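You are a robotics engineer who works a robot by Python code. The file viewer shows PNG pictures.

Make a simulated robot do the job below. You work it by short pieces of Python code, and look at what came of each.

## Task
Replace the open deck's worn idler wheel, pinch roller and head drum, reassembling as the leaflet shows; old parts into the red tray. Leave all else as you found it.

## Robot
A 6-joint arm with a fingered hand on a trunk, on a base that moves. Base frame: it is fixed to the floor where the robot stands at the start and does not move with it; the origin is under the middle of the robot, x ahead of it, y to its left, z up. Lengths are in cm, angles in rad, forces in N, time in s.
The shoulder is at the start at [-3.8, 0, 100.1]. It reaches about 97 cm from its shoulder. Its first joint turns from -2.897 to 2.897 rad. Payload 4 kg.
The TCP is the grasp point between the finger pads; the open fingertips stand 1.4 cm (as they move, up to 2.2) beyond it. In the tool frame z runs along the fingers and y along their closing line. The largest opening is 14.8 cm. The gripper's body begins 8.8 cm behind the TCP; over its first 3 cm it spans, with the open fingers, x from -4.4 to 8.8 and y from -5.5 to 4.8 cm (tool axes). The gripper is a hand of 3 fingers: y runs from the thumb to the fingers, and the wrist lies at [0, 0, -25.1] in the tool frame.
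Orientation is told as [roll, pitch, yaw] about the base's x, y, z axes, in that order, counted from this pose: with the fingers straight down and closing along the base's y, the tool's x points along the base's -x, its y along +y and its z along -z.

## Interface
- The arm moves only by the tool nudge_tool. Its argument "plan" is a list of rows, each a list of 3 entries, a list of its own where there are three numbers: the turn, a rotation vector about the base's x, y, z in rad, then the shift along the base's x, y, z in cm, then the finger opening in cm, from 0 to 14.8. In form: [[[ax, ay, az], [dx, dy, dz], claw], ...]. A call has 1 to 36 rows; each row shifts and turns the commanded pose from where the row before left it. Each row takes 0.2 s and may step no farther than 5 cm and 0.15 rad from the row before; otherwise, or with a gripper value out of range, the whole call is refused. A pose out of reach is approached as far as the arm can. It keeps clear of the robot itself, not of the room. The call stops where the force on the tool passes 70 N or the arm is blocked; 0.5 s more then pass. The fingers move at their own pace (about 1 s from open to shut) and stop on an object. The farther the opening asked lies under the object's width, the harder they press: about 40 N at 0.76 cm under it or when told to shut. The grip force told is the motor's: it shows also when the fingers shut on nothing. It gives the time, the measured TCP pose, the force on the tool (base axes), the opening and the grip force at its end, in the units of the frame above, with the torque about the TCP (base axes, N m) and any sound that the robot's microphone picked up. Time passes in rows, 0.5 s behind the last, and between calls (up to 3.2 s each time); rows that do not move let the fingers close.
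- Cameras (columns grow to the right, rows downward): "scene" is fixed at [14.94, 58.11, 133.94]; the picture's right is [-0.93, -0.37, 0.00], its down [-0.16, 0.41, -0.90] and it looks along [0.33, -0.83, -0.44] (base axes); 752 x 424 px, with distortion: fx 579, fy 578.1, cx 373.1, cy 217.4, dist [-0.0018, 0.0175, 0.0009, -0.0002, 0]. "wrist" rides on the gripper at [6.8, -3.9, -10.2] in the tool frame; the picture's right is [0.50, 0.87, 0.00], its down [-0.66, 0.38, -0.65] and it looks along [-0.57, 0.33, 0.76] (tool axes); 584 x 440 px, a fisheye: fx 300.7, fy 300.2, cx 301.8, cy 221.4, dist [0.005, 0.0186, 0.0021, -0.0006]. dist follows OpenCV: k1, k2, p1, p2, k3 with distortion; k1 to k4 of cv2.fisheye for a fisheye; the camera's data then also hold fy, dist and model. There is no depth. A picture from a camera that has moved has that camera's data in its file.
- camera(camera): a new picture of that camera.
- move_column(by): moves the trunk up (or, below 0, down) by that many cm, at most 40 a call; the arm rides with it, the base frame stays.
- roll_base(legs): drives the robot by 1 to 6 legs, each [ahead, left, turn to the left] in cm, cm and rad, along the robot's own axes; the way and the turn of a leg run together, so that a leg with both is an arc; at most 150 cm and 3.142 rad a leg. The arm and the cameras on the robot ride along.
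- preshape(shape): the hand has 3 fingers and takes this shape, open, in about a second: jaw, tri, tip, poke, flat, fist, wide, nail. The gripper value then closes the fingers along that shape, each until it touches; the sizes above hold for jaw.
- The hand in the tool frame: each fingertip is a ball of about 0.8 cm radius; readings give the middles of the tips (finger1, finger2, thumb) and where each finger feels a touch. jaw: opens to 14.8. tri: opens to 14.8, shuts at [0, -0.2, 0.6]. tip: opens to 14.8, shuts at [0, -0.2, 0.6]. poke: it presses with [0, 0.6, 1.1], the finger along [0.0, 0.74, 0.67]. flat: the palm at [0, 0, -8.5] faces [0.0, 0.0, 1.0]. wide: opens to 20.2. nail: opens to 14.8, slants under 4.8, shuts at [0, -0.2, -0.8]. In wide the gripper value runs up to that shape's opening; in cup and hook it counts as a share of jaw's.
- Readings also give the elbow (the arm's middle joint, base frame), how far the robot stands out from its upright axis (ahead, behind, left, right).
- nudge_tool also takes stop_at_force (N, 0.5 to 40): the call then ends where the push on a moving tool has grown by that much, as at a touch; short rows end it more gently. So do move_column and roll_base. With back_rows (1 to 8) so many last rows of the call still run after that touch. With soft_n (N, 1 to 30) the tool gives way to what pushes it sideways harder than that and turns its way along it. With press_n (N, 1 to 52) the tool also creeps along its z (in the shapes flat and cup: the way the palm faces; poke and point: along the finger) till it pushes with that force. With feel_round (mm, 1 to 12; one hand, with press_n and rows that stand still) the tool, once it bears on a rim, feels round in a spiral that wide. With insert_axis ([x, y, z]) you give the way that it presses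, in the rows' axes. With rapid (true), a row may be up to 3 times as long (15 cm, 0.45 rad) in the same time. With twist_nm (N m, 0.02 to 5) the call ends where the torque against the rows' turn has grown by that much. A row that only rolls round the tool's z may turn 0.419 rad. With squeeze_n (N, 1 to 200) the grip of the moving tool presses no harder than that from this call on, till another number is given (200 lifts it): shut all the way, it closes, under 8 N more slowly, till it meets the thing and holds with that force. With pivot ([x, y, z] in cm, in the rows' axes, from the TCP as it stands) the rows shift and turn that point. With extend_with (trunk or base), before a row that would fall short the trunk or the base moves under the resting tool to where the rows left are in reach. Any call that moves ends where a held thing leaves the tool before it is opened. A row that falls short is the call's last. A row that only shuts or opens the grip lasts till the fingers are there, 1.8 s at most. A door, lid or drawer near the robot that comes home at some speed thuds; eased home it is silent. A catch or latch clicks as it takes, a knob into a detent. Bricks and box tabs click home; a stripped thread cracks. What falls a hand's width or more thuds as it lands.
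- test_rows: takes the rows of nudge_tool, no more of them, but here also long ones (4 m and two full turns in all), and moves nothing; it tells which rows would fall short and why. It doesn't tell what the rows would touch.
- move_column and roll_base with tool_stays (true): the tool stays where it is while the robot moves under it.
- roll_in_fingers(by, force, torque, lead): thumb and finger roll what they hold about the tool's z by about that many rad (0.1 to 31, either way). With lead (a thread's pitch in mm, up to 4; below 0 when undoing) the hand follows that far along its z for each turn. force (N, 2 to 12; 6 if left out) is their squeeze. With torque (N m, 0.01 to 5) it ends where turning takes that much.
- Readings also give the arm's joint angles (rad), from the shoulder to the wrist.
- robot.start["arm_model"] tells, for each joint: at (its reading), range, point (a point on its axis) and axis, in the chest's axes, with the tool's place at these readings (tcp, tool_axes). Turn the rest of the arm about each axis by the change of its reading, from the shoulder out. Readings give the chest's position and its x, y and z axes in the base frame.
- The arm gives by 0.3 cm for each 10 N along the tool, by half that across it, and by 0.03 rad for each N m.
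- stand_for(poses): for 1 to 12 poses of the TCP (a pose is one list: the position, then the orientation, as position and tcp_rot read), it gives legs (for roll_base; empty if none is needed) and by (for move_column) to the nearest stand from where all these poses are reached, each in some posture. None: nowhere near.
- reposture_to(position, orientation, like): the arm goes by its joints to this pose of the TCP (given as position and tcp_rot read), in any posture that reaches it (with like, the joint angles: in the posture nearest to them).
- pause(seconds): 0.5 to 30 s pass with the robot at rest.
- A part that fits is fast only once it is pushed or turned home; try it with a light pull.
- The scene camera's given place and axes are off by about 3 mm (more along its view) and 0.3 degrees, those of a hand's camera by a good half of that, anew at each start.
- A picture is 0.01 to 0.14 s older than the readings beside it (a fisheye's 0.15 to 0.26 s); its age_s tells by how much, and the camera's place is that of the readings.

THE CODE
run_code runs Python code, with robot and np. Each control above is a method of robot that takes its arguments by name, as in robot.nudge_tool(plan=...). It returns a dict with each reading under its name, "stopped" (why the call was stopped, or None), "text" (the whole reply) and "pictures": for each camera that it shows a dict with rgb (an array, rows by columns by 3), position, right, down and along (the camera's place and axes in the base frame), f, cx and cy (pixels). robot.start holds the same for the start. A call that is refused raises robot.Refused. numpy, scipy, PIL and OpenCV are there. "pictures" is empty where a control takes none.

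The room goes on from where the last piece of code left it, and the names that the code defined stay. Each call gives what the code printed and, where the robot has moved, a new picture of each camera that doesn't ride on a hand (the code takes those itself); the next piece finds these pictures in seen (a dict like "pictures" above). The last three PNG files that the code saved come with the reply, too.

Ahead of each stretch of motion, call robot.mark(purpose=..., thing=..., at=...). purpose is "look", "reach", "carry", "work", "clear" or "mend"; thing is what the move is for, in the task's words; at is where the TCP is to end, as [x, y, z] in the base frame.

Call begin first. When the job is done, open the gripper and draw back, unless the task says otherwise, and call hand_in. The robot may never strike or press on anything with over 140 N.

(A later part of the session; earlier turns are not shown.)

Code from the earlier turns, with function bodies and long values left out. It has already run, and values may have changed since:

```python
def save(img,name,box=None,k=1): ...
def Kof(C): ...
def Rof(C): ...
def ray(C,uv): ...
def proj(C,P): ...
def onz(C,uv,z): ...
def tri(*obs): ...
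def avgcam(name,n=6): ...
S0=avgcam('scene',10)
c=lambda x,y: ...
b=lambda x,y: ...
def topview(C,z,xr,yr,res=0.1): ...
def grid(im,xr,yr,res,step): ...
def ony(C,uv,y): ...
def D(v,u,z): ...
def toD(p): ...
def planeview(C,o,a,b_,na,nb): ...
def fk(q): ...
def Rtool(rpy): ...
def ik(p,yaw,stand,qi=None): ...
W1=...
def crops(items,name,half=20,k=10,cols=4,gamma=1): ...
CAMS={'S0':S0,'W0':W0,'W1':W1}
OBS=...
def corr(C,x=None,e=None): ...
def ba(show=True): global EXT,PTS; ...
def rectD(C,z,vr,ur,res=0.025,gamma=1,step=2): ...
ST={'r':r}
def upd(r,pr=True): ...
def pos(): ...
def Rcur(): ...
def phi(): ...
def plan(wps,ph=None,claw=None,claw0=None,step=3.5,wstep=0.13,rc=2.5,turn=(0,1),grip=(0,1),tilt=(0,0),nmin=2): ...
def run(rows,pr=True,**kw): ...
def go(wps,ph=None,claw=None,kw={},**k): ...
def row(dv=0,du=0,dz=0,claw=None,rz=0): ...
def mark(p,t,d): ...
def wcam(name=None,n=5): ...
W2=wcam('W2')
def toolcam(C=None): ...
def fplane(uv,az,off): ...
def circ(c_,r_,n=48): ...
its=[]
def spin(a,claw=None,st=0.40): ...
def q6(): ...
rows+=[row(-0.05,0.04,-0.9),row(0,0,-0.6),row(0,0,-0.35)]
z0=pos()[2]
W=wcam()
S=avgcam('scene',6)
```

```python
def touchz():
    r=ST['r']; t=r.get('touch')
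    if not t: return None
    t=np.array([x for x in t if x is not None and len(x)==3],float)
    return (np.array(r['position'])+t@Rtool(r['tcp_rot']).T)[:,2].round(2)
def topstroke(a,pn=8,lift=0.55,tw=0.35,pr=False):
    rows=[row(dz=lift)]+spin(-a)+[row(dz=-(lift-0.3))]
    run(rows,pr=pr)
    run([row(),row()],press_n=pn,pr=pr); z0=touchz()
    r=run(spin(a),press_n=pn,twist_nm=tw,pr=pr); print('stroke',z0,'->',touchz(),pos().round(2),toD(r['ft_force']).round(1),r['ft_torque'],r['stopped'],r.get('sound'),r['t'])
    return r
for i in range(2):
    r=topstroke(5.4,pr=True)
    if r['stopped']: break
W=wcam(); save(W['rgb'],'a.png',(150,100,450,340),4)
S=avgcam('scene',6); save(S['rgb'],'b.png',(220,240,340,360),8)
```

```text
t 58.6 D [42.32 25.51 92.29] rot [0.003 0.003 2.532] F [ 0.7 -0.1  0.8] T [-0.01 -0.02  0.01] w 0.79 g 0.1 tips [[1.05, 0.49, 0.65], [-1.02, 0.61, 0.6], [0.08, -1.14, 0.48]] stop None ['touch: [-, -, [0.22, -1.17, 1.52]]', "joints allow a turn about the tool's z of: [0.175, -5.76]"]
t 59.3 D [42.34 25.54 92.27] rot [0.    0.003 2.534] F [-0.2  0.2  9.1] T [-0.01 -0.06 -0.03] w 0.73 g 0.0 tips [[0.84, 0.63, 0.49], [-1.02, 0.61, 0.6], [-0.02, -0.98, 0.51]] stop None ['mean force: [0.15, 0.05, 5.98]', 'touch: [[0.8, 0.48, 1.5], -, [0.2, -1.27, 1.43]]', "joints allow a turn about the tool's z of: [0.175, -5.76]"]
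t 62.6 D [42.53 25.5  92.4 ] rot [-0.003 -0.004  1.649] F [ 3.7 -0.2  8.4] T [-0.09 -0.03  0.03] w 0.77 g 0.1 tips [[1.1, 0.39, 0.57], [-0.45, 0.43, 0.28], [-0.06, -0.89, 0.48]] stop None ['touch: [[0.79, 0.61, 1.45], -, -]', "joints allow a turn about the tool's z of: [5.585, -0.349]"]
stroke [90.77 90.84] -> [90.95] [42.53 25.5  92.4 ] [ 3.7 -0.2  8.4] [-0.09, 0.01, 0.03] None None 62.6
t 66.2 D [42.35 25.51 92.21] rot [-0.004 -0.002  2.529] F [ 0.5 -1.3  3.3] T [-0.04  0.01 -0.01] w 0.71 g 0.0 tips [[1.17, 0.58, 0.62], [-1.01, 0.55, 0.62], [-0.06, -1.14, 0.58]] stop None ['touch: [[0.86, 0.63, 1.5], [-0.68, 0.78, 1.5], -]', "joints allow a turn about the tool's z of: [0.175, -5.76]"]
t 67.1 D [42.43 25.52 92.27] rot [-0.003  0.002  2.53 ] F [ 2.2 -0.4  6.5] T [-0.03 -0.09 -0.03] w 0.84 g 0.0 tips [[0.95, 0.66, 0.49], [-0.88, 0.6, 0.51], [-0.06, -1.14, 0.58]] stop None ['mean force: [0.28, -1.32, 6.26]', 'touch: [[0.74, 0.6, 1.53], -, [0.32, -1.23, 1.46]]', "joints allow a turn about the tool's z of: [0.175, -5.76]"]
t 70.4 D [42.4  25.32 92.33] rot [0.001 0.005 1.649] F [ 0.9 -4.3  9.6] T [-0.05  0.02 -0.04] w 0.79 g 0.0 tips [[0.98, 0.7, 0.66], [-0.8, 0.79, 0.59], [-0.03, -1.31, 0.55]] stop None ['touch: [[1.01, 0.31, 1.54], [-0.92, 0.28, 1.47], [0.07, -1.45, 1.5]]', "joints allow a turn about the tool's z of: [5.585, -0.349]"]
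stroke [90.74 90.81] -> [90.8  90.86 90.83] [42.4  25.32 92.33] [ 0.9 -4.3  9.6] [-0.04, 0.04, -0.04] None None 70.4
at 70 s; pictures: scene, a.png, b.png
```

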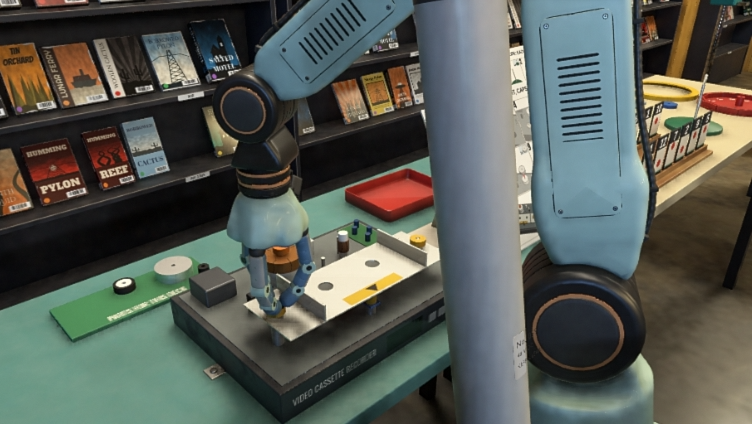

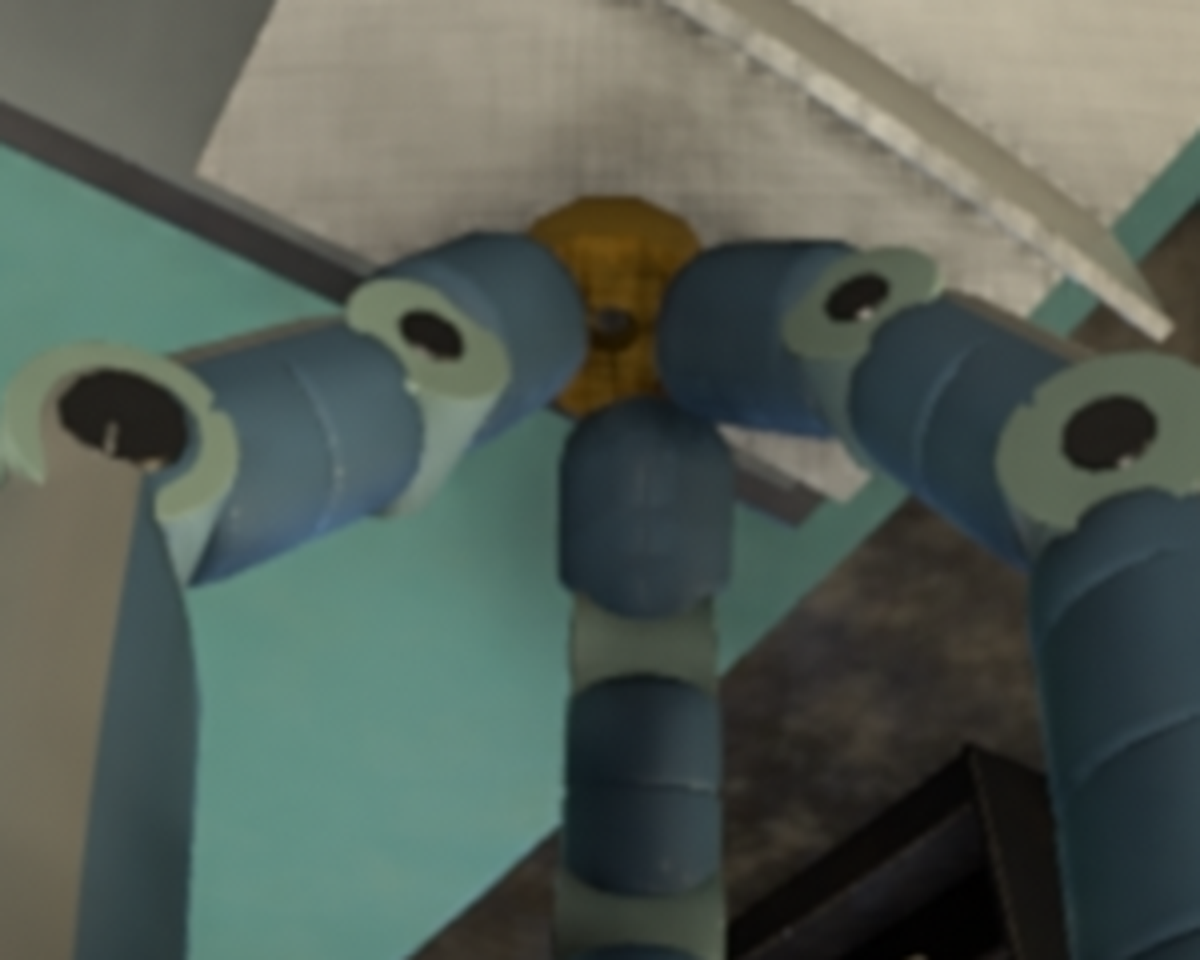

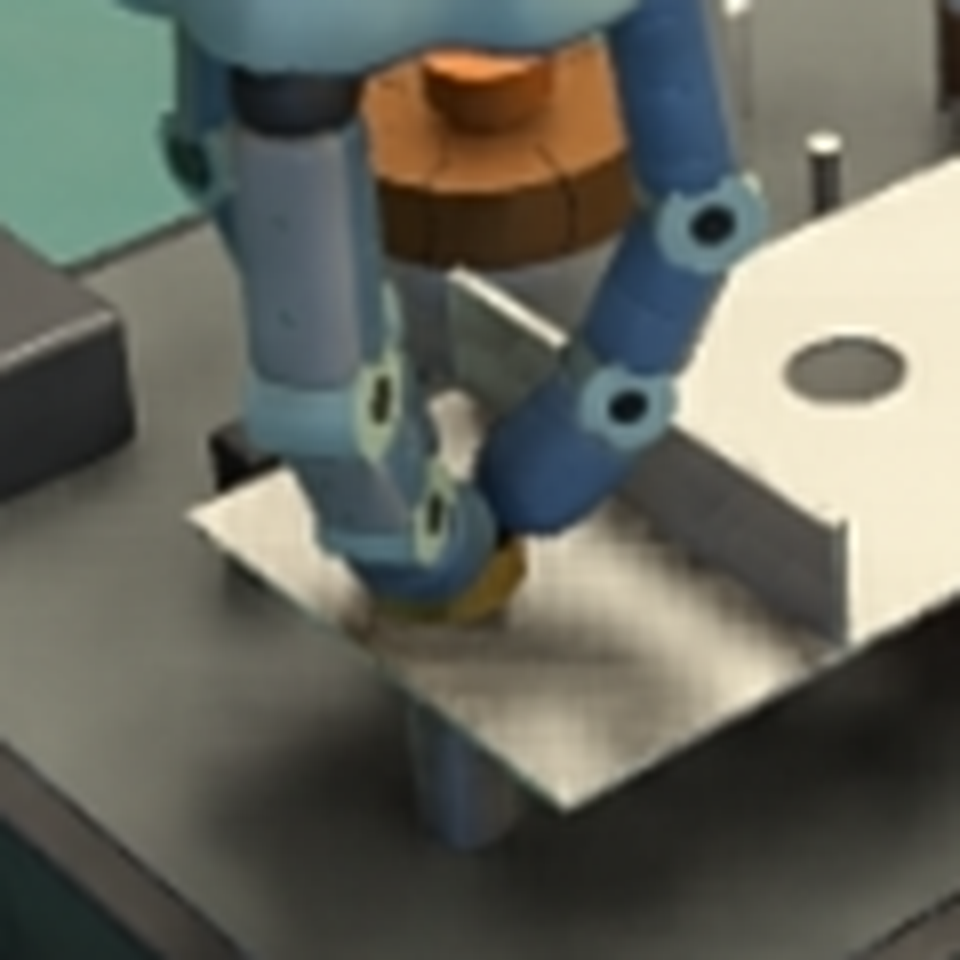

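```python
mark('reach',"left nut of the carriage plate",(42.45,25.48,90.9))
run([row(dz=0.6),row(rz=-0.3,claw=2.0),row(rz=-0.3,claw=3.5),row(claw=3.5)])
W=wcam('W5'); C=corr(W)
its=[(C,proj(C,D(42.455,25.475,90.5))[0],str(z),np.r_[proj(C,circ((42.455,25.475,z),1.29)),proj(C,circ((42.455,25.475,z),.3,12))]) for z in (90.57,90.85)]
crops(its,'a.png',half=36,k=9,cols=2)
S=avgcam('scene',6);crops([(S0,(275,309),'before'),(S,(275,309),'now')],'b.png',half=18,k=16,cols=2)
```

```text
t 71.6 D [42.35 25.67 92.71] rot [0.001 0.001 1.052] F [ 0.4 -1.6 -0.8] T [ 0.01 -0.04 -0.02] w 3.36 g 0.0 tips [[2.18, 1.38, 0.59], [-2.25, 1.21, 0.69], [-0.08, -2.6, 0.62]] stop None ["joints allow a turn about the tool's z of: [5.061, -0.873]"]
at 72 s; pictures: scene, a.png, b.png
```

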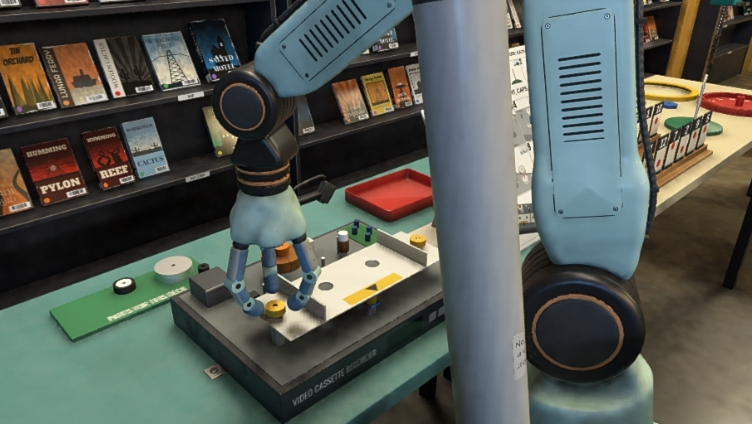

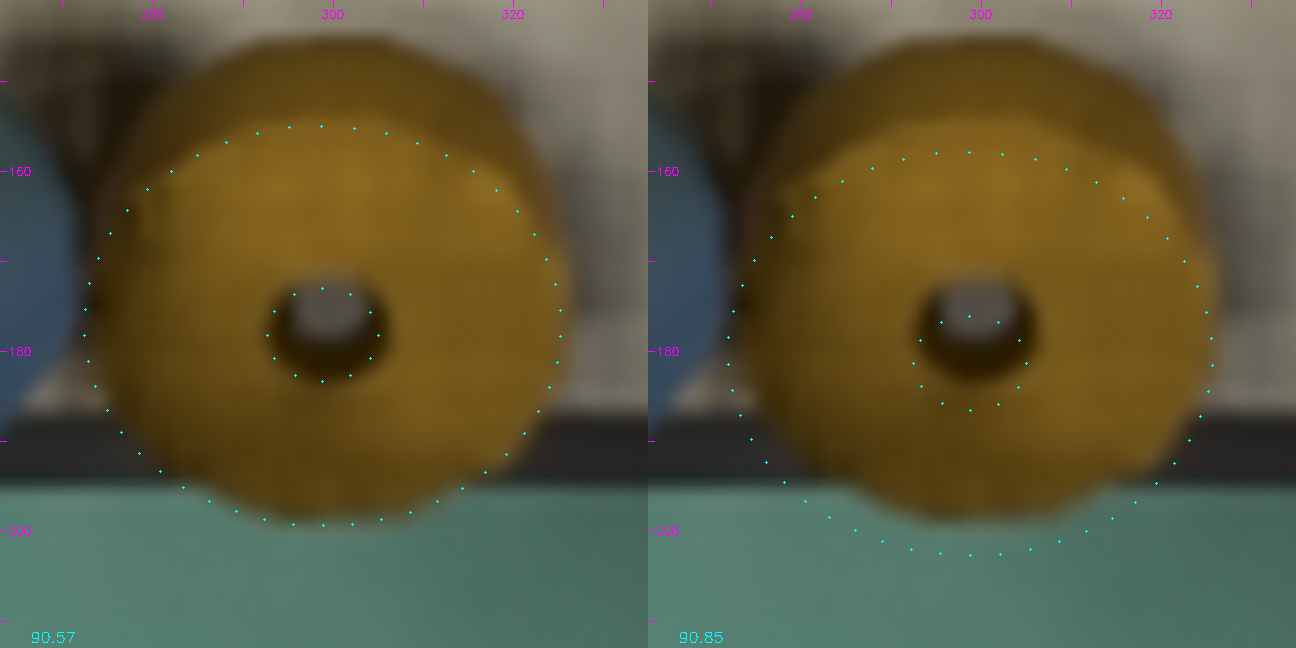

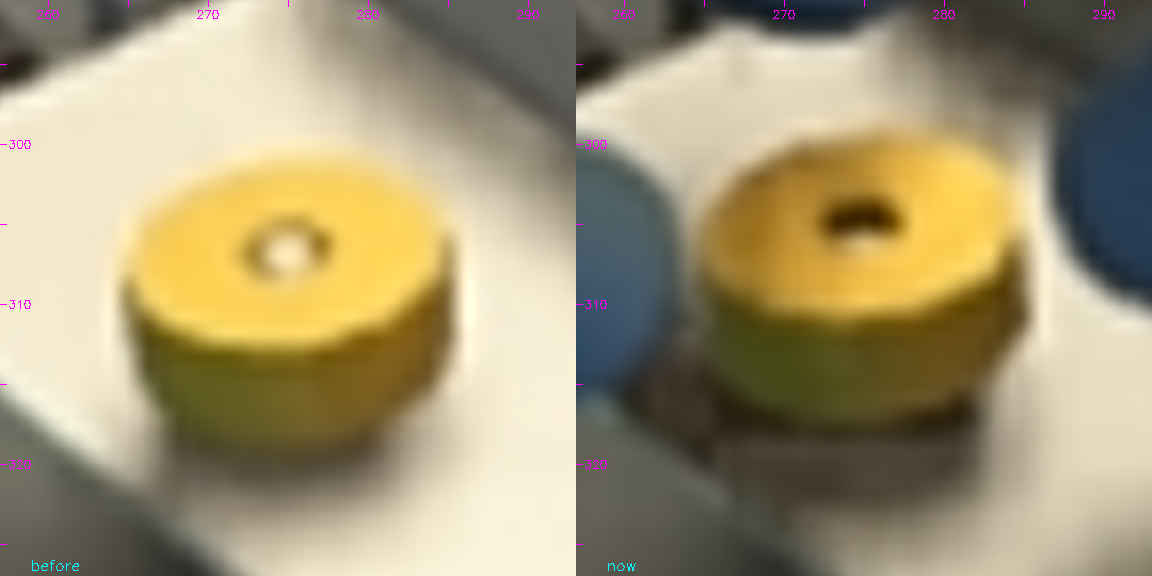

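```python
OBS['W5']=dict(nutL=(299.6,174.4)); ba()
nl=toD(PTS['nutL'])
go([(nl[0]+0.0,nl[1]+0.05,90.85)],1.047,3.5,step=0.9)
run([row(claw=0),row(claw=0)],squeeze_n=14)
run([row(dz=0.3),row(dz=0.3),row(dz=0.4),row(dz=0.5),row(dz=0.5)],stop_at_force=5)
W=wcam(); save(W['rgb'],'a.png',(150,100,450,340),4)
S=avgcam('scene',6); save(S['rgb'],'b.png',(220,240,340,360),8)
```

```text
S0 max res 0.16 wcap
W0 max res 0.24 nutL
W1 max res 0.16 knob
W2 max res 0.14 nutL
W3 max res 0.02 nutL
W5 max res 0.07 nutL
{'s': array([ 0.078, -0.024,  0.287,  0.001,  0.003,  0.008]), 'w': array([-0.097, -0.101, -0.133,  0.001,  0.002, -0.001])} [-0.078  0.014 -0.098  0.003  0.004 -0.003]
holeL [46.367 -3.023 89.116] [43.488 16.364 89.116]
holeR [ 42.665 -11.231  89.116] [43.501  7.36  89.116]
knob [56.74  -8.799 90.488] [55.32  15.379 90.488]
ndrum [77.912 -8.147 82.469] [74.34  24.702 82.469]
nidler [82.377 -1.373 81.865] [75.615 32.715 81.865]
nutL [49.175  5.593 90.515] [42.494 25.372 90.515]
nutR [ 38.062 -19.04   90.506] [42.527 -1.652 90.506]
wcap [ 50.641 -18.131  89.354] [53.611  4.362 89.354]
t 72.8 D [42.5  25.37 90.74] rot [0.    0.002 1.046] F [-0.4  0.4 -0.1] T [-0.05  0.01  0.03] w 3.42 g 0.0 tips [[2.18, 1.38, 0.59], [-2.25, 1.21, 0.69], [-0.08, -2.6, 0.62]] stop None ["joints allow a turn about the tool's z of: [5.061, -0.873]"]
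t 74.1 D [42.54 25.38 90.73] rot [0.    0.    1.046] F [ 1.7  1.2 -0.4] T [ 0.   -0.03  0.01] w 1.87 g 10.2 tips [[1.38, 0.75, 0.59], [-1.59, 0.98, 0.58], [0.09, -1.84, 0.61]] stop None ['mean force: [0.52, -0.1, 0.17]', 'touch: [[1.01, 0.48, 0.59], [-1.15, 0.59, 0.56], [0.15, -1.3, 0.56]]', "joints allow a turn about the tool's z of: [5.061, -0.873]"]
t 75.2 D [42.47 25.32 90.68] rot [0.    0.002 1.046] F [ 0.5 -0.2 -0.5] T [ 0.   -0.01  0.03] w 1.88 g 14.0 tips [[1.38, 0.75, 0.59], [-1.63, 0.93, 0.59], [0.09, -1.84, 0.61]] stop stopped in row 3: the force on the tool changed by as much as was asked; the commanded pose now lies on the row's line, as far along as the tool got ['touch: [[1.0, 0.48, 0.62], [-1.1, 0.69, 0.64], [0.03, -1.21, 0.53]]', "joints allow a turn about the tool's z of: [5.061, -0.873]", "stopped in row 3: the force on the tool changed by as much as was asked; the commanded pose now lies on the row's line, as far along as the tool got"]
at 75 s; pictures: scene, a.png, b.png
```

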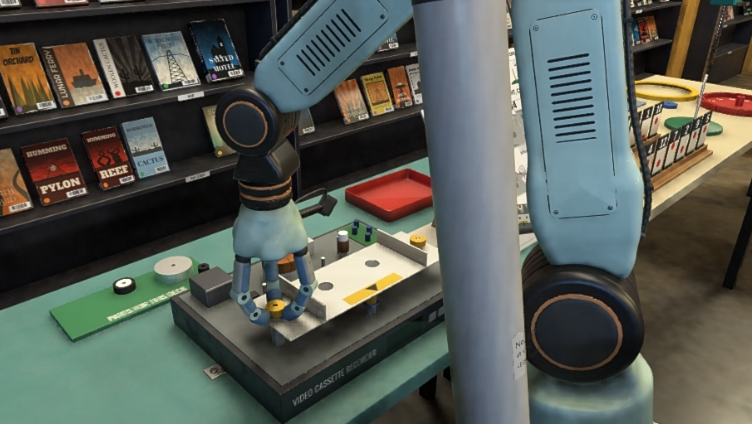

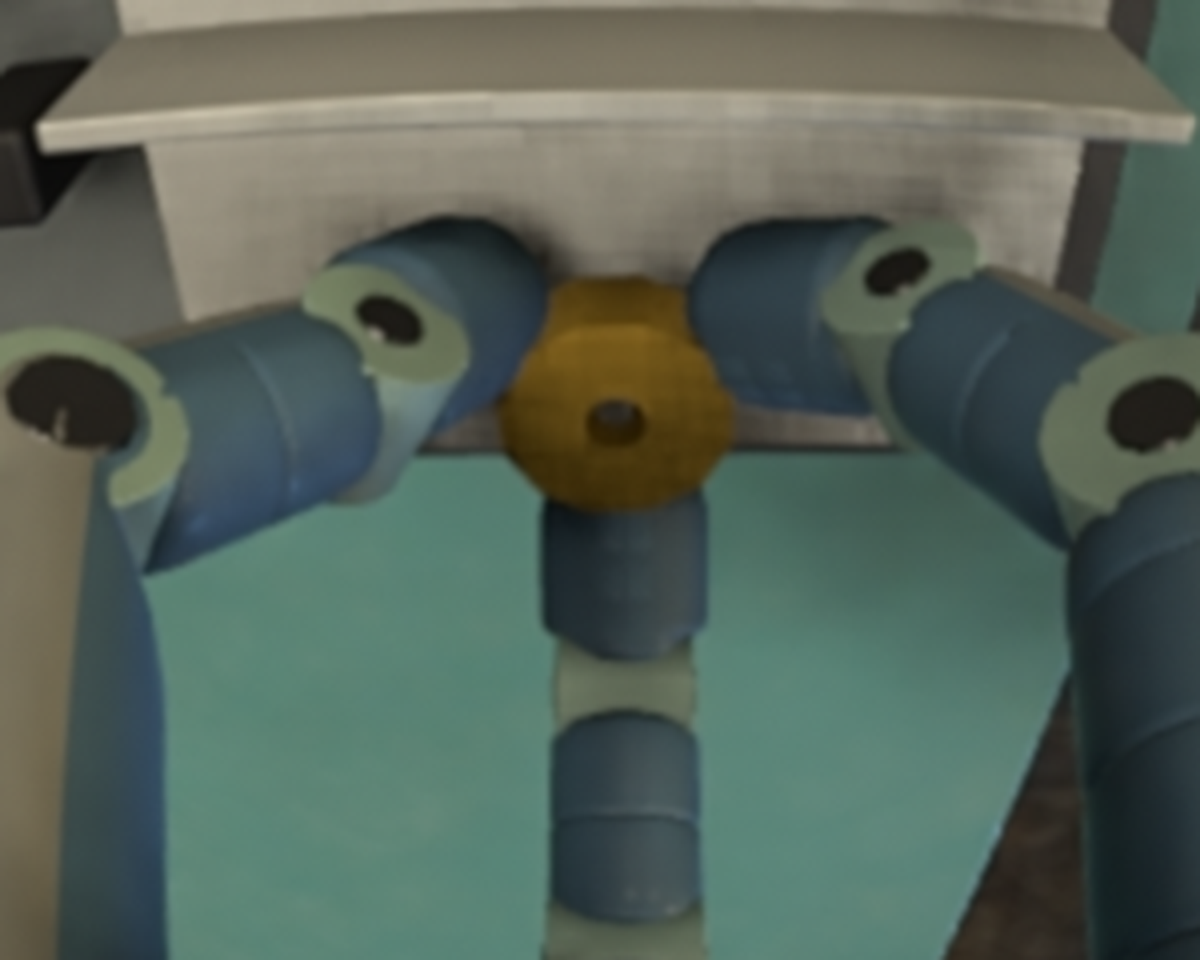

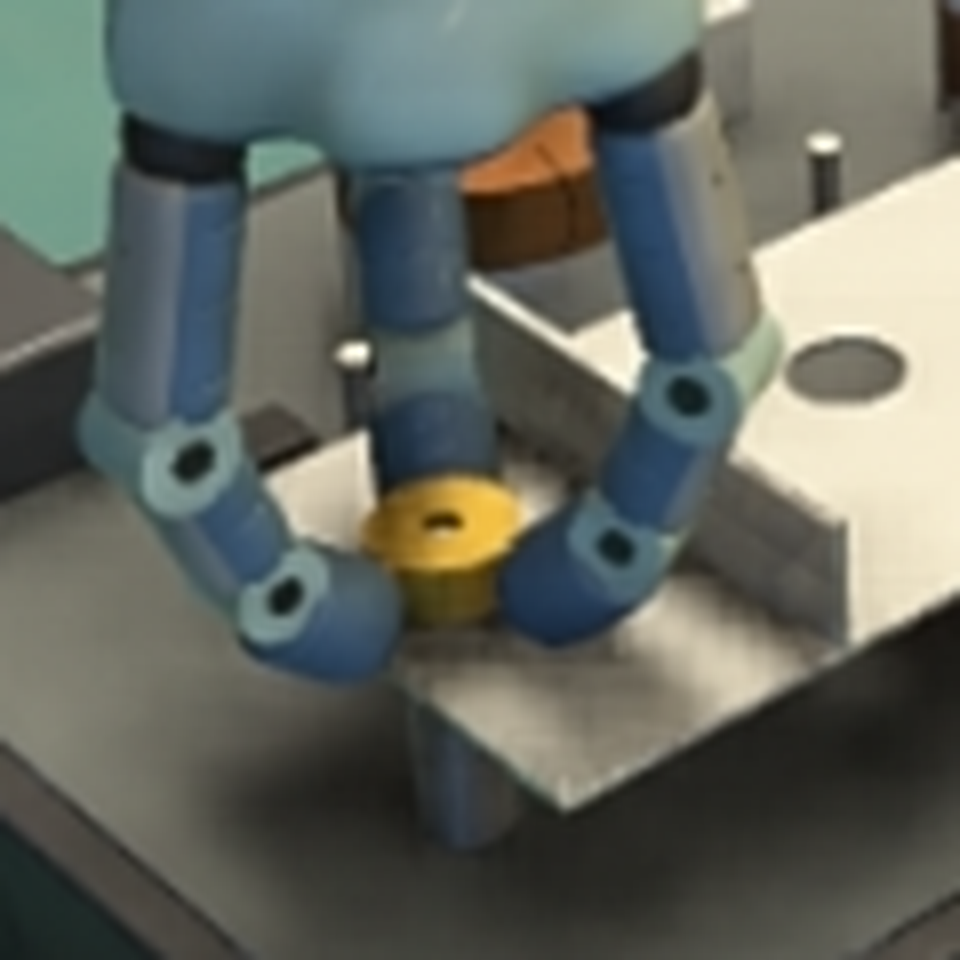

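```python
mark('work',"left nut of the carriage plate",(42.49,25.37,92.4))
rows=[row(claw=3.2),row(dz=1.0,claw=3.2),row(dz=1.3,claw=3.0)]
sp=spin(-4.8)
for i,x in enumerate(sp): x[2]=float(3.0+(0.8-3.0)*min(1,(i+1)/4))
ST['claw']=0.8
run(rows+sp+[row(dz=-0.5)],squeeze_n=14); print(q6())
run([row(),row()],press_n=8,pr=False); z0=touchz()
r=run(spin(5.4),press_n=8,twist_nm=0.35,pr=False); print(z0,touchz(),pos(),r['stopped'])
def topstroke(a,pn=8,lift=0.95,tw=0.35,pr=False):
    rows=[row(dz=lift)]+spin(-a)+[row(dz=-(lift-0.4))]
    run(rows,pr=pr)
    run([row(),row()],press_n=pn,pr=pr); z0=touchz()
    r=run(spin(a),press_n=pn,twist_nm=tw,pr=pr); print('stroke',z0,'->',touchz(),pos().round(2),toD(r['ft_force']).round(1),r['ft_torque'],r['stopped'],[l for l in r['text'].split('\n') if 'sound' in l or 'heard' in l],r['t'])
    return r
r=topstroke(5.4)
W=wcam(); save(W['rgb'],'a.png',(150,100,450,340),4)
S=avgcam('scene',6); save(S['rgb'],'b.png',(220,240,340,360),8)
```

```text
t 79.5 D [42.51 25.28 92.67] rot [0.    0.002 2.531] F [ 0.1 -1.2 -0.1] T [ 0.01  0.   -0.01] w 0.65 g 0.1 tips [[1.03, 0.66, 0.55], [-1.0, 0.62, 0.59], [-0.04, -1.21, 0.61]] stop None ["joints allow a turn about the tool's z of: [0.175, -5.76]"]
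2.754
[90.88 91.   90.94] [90.83 90.89 90.83] [42.346 25.323 92.36 ] None
stroke [90.85 90.95 90.98] -> [90.99 90.96] [42.63 25.32 92.45] [1.9 1.5 6.9] [0.05, 0.0, -0.01] None [] 91.5
at 91 s; pictures: scene, a.png, b.png
```

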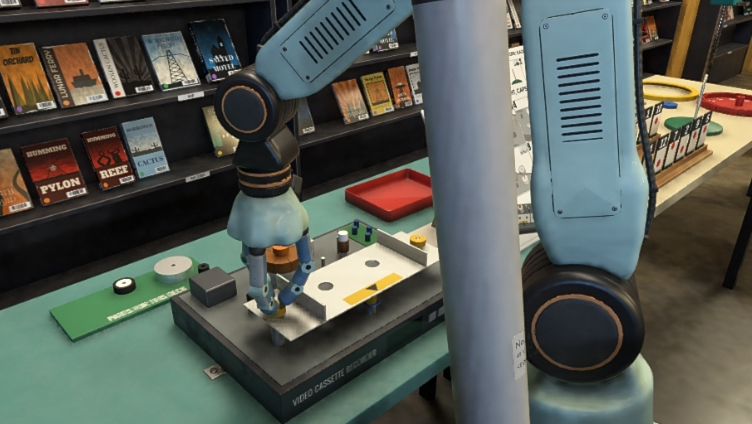

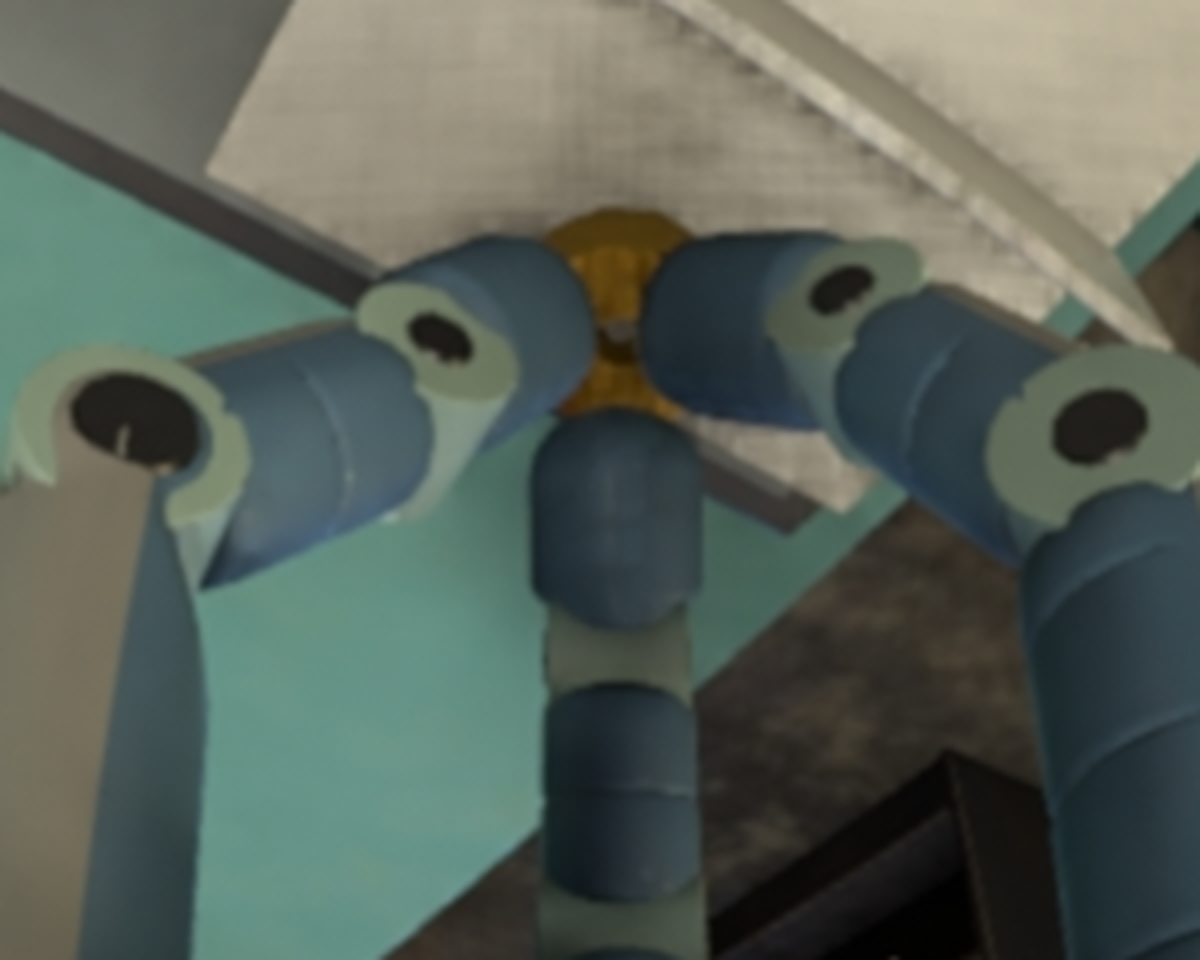

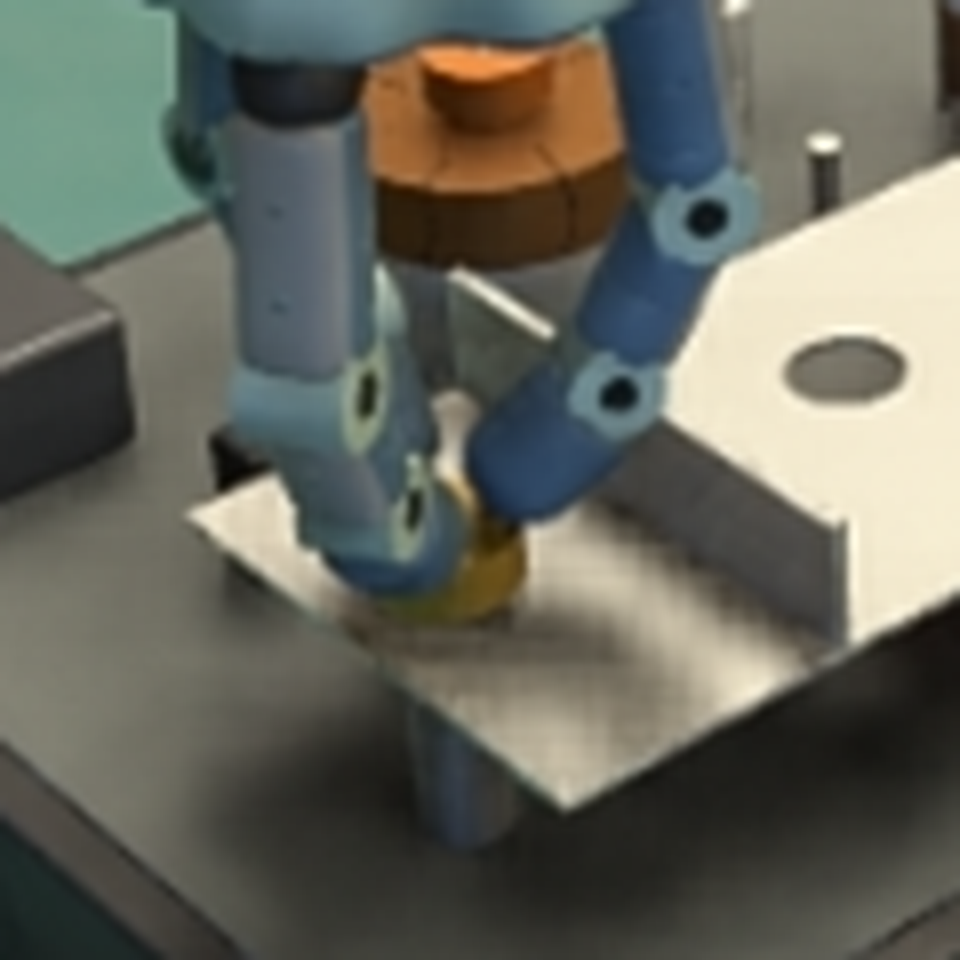

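```python
mark('work',"left nut of the carriage plate",(42.49,25.37,93.0))
run([row(dz=0.9),row(rz=-0.35,claw=2.0),row(rz=-0.35,claw=3.3),row(rz=-0.3,claw=3.3)])
W=wcam('W6'); C=corr(W); save(W['rgb'],'c.png',(200,100,400,260),5)
S=avgcam('scene',6);crops([(S0,(275,309),'before'),(S,(275,309),'now')],'b.png',half=18,k=16,cols=2)
go([(42.49,25.38,90.95)],0.65,3.3,step=0.9,kw=dict(stop_at_force=6))
run([row(claw=0),row(claw=0)],squeeze_n=16)
run([row(rz=0.12,dz=0.05) for _ in range(6)]+[row()],twist_nm=0.3)
print(ST['r']['text'])
W=wcam(); save(W['rgb'],'a.png',(150,100,450,340),4)
```

```text
t 92.7 D [42.36 25.34 93.04] rot [-0.005 -0.004  0.642] F [-0.1  0.9 -0.5] T [ 0.01  0.02 -0.03] w 3.15 g 0.2 tips [[2.04, 1.19, 0.59], [-2.12, 1.22, 0.65], [0.0, -2.42, 0.58]] stop None ["joints allow a turn about the tool's z of: [4.538, -1.222]"]
t 94.2 D [42.62 25.22 90.94] rot [0.002 0.    0.656] F [ 0.6  0.5 -0.1] T [ 0.02 -0.02  0.  ] w 3.16 g 0.1 tips [[2.04, 1.19, 0.59], [-2.12, 1.22, 0.65], [0.0, -2.42, 0.58]] stop None ["joints allow a turn about the tool's z of: [4.538, -1.222]"]
t 95.5 D [42.63 25.22 90.92] rot [0.002 0.    0.656] F [-0.2 -0.1  0.1] T [ 0.04 -0.01 -0.02] w 2.09 g 11.3 tips [[1.49, 0.9, 0.59], [-1.5, 0.9, 0.51], [-0.01, -1.69, 0.51]] stop None ['mean force: [0.0, 0.06, -0.05]', 'touch: [[1.09, 0.59, 0.62], [-1.2, 0.63, 0.53], [-0.03, -1.18, 0.58]]', "joints allow a turn about the tool's z of: [4.538, -1.222]"]
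t 97.1 D [42.62 25.3  91.14] rot [0.001 0.002 1.379] F [-0.5  0.1 -1.1] T [-0.03  0.03 -0.01] w 2.09 g 11.0 tips [[1.49, 0.9, 0.59], [-1.5, 0.9, 0.51], [-0.01, -1.69, 0.51]] stop None ['touch: [[1.05, 0.46, 0.61], [-1.22, 0.59, 0.41], [-0.02, -1.19, 0.57]]', "joints allow a turn about the tool's z of: [5.236, -0.524]"]
t: 97.1
position: [49.26, 5.48, 91.14]
tcp_rot: [0.001, 0.002, 0.954]
ft_force: [-0.4, 0.3, -1.1]
ft_torque: [-0.02, 0.04, -0.01]
grip_width: 2.09
grasp_force: 11.0
shape: jaw
fingertips: [[1.49, 0.9, 0.59], [-1.5, 0.9, 0.51], [-0.01, -1.69, 0.51]]
touch: [[1.05, 0.46, 0.61], [-1.22, 0.59, 0.41], [-0.02, -1.19, 0.57]]
joint angles: [-0.494, -0.079, 0.0, 2.222, -0.126, 0.831, -2.377]
elbow: [21.76, 1.87, 136.91]
joints allow a turn about the tool's z of: [5.236, -0.524]
trunk travel left (down, up): [-15.0, 16.7]
robot x, y, heading: [17.37, 3.29, -0.424]
stands out: [34.4, 31.6, 35.6, 26.0]
chest position: [11.25, 6.16, 100.67]
chest axes: [[0.8933, -0.4044, -0.1961], [0.4124, 0.911, 0.0], [0.1786, -0.0809, 0.9806]]
at 97 s; pictures: scene, c.png, b.png, a.png
```

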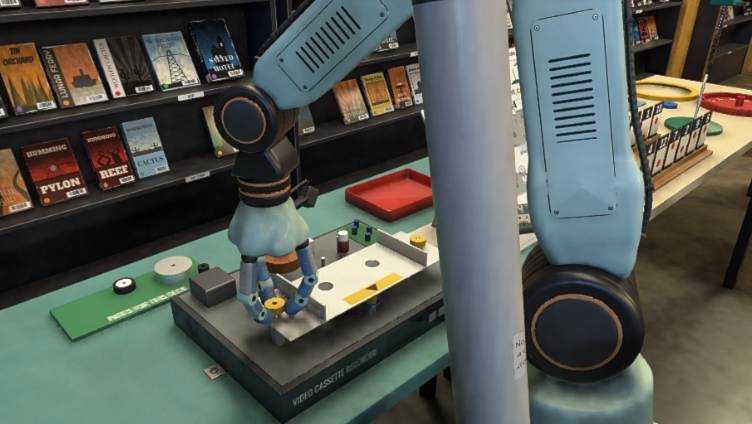

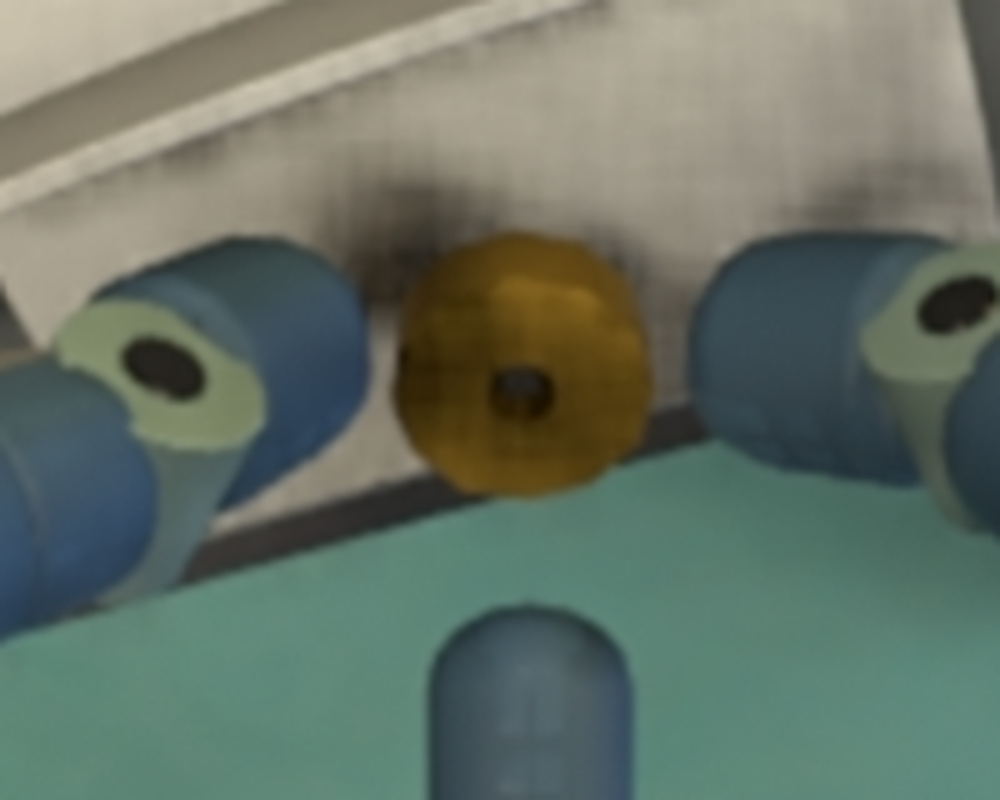

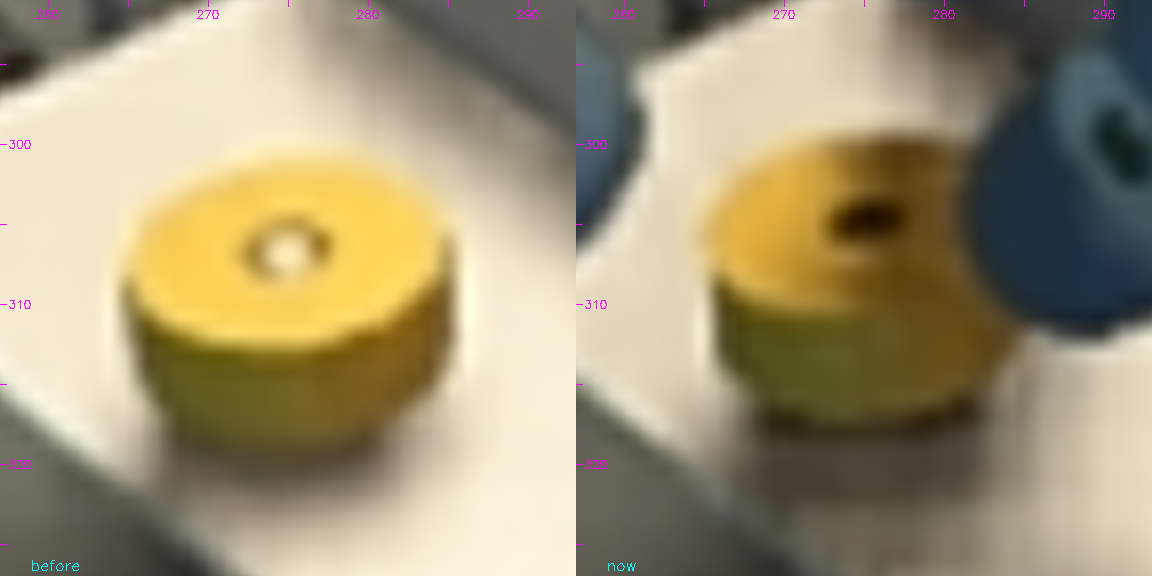

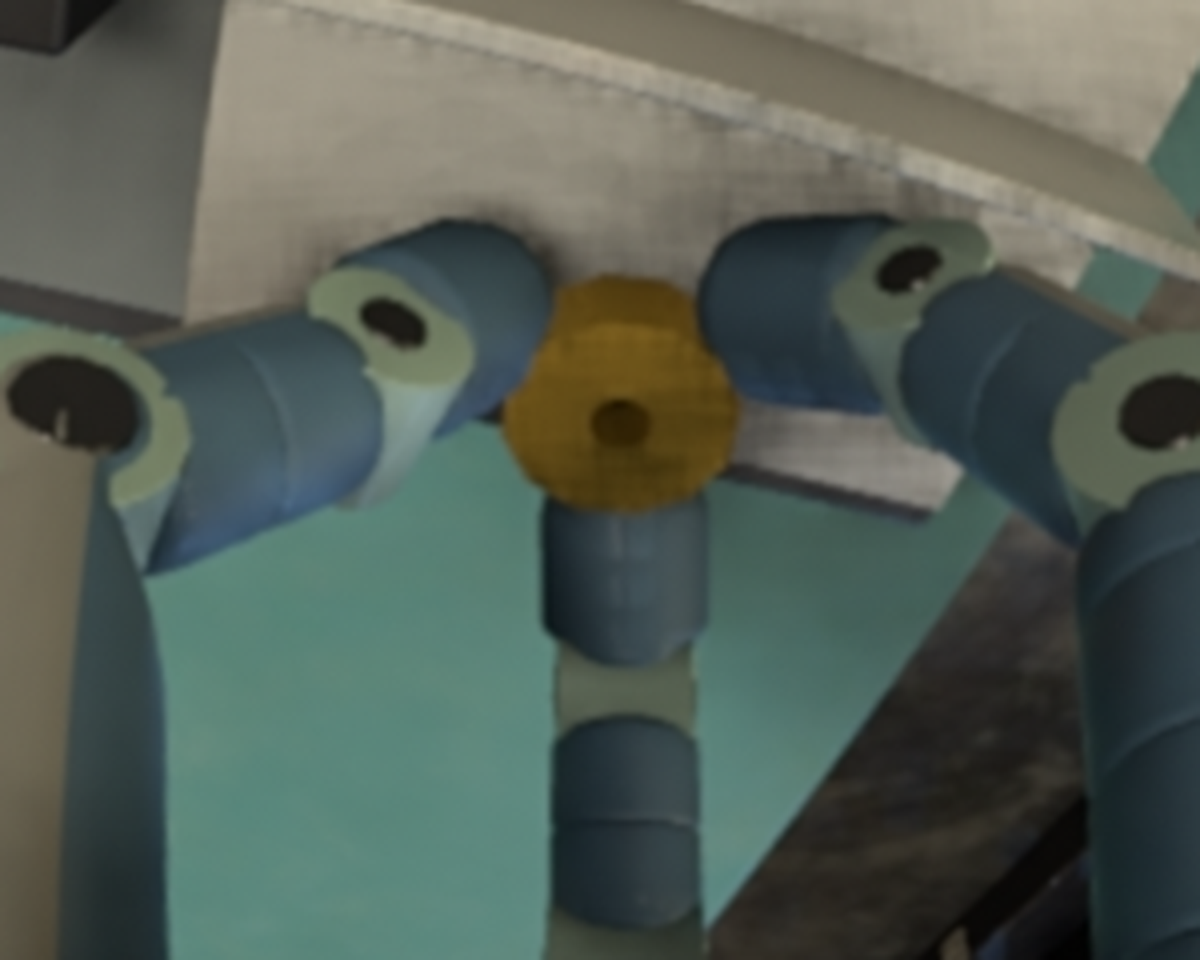

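```python
mark('carry',"left nut of the carriage plate",(42.0,42.0,81.5))
r=run([row(-0.05,0.03,0.5),row(dz=0.6),row(dz=0.6)],stop_at_force=4)
if not r['stopped']:
    go([(42.5,25.4,95.5),(42.2,36,94),(42,42,88),(42,42,82.8)],0.0,0,turn=(0.15,0.85))
    W=wcam('W7'); save(W['rgb'],'a.png',None,2)
    run([row(dz=-0.4) for _ in range(5)],stop_at_force=2.5)
    print(touchz())
```

```text
t 98.3 D [42.61 25.44 92.93] rot [0.    0.    1.375] F [-0.  -0.7  0. ] T [-0.03  0.02 -0.01] w 2.09 g 11.5 tips [[1.49, 0.9, 0.59], [-1.5, 0.9, 0.51], [-0.01, -1.69, 0.51]] stop None ['touch: [[1.04, 0.51, 0.59], [-1.24, 0.66, 0.46], [-0.06, -1.18, 0.56]]', "joints allow a turn about the tool's z of: [5.236, -0.524]"]
t 102.1 D [41.95 41.93 82.7 ] rot [0.003 0.006 0.   ] F [-0.2  0.8  0.1] T [-0.01 -0.03  0.  ] w 2.06 g 14.2 tips [[1.46, 0.83, 0.52], [-1.5, 0.9, 0.51], [0.03, -1.85, 0.57]] stop None ['touch: [[1.07, 0.42, 0.5], [-1.3, 0.56, 0.48], [-0.06, -1.31, 0.56]]', "joints allow a turn about the tool's z of: [3.491, -2.443]"]
t 103.6 D [41.86 41.93 81.35] rot [0.001 0.006 0.   ] F [ 0.1 -0.2  0.7] T [-0.02  0.01  0.01] w 2.12 g 15.8 tips [[1.46, 0.83, 0.52], [-1.49, 0.78, 0.53], [0.09, -1.78, 0.48]] stop stopped in row 5: the force on the tool changed by as much as was asked; the commanded pose now lies on the row's line, as far along as the tool got ['touch: [[1.2, 0.39, 0.56], [-1.2, 0.47, 0.5], [0.03, -1.31, 0.58]]', "joints allow a turn about the tool's z of: [3.491, -2.443]", "stopped in row 5: the force on the tool changed by as much as was asked; the commanded pose now lies on the row's line, as far along as the tool got"]
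[80.8  80.84 80.77]
at 104 s; pictures: scene, a.png
```

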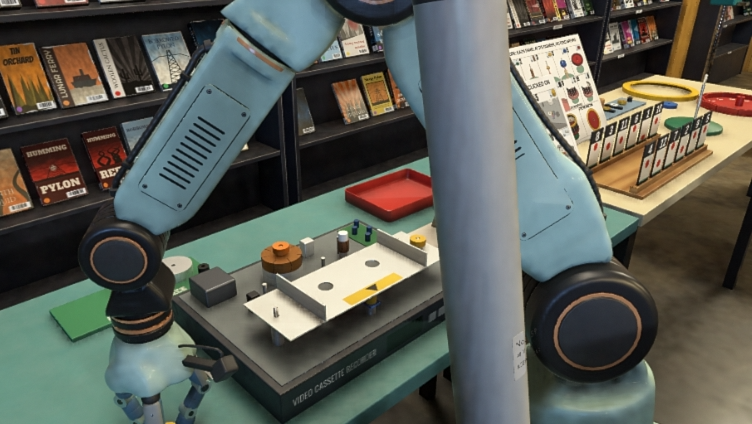

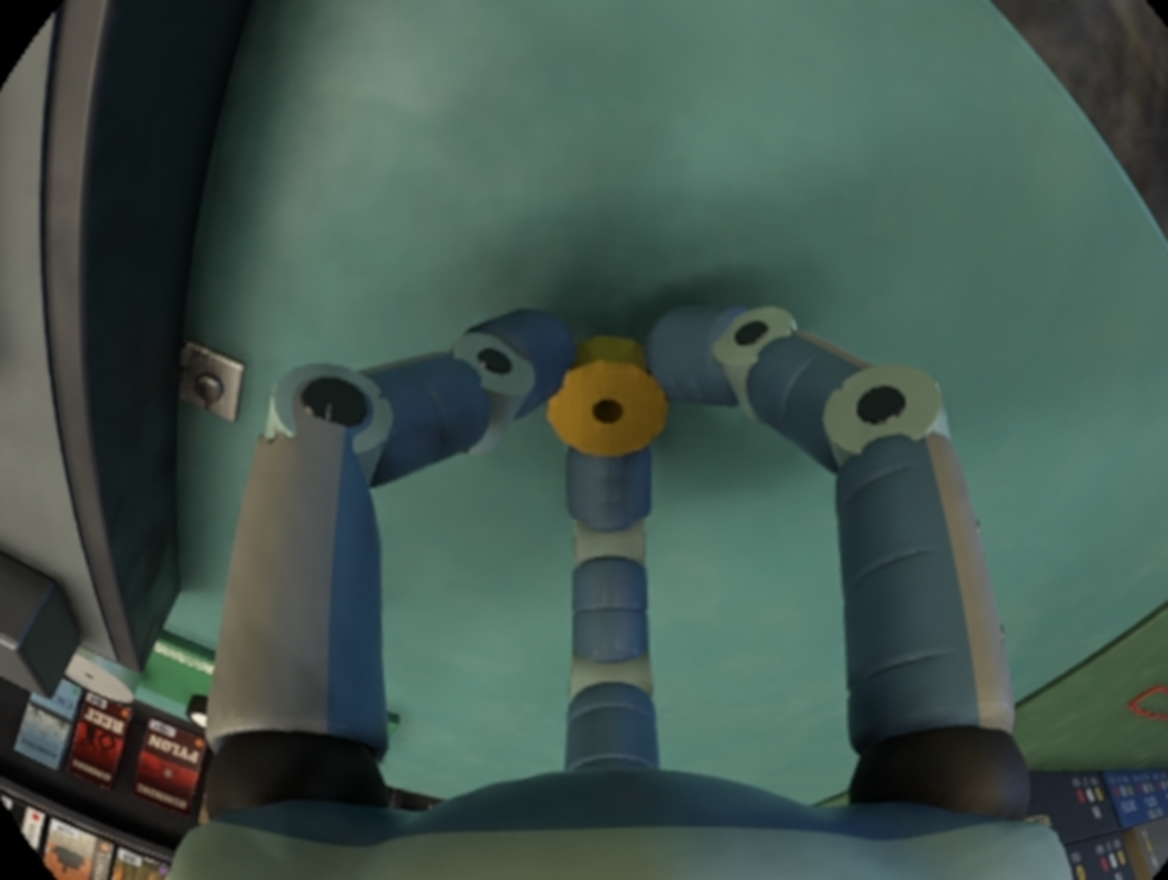

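```python
PARK={'nutL':pos().copy()}
mark('clear',"left nut",(41.9,41.9,84))
run([row(claw=3.3,dz=0.06),row(claw=3.3,dz=0.06),row(claw=3.3,dz=0.3)],pr=False)
mark('reach',"right nut of the carriage plate",(42.53,-1.65,90.65))
go([(41.9,41.9,90),(42.2,33,96.5),(42.5,3,96.5),(42.53,-1.65,96),(42.53,-1.65,93.6)],-2.5,3.3,turn=(0.08,0.92),step=4)
W=wcam('W8'); save(W['rgb'],'a.png',None,2)
C=corr(W); crops([(C,proj(C,PTS[k])[0],k,proj(C,PTS[k])) for k in ('nutR','wcap','holeR')],'b.png',half=30,k=8,cols=3)
S1=avgcam('scene',8); save(S1['rgb'],'c.png',(230,220,440,360),6)
```

```text
t 110.6 D [42.39 -1.59 93.65] rot [ 0.004  0.001 -2.498] F [-0.4  0.2  0.9] T [-0.02  0.    0.02] w 3.39 g 0.0 tips [[2.11, 1.15, 0.48], [-2.15, 1.19, 0.66], [0.04, -2.5, 0.5]] stop None ["joints allow a turn about the tool's z of: [2.443, -3.491]"]
at 111 s; pictures: scene, a.png, b.png, c.png
```

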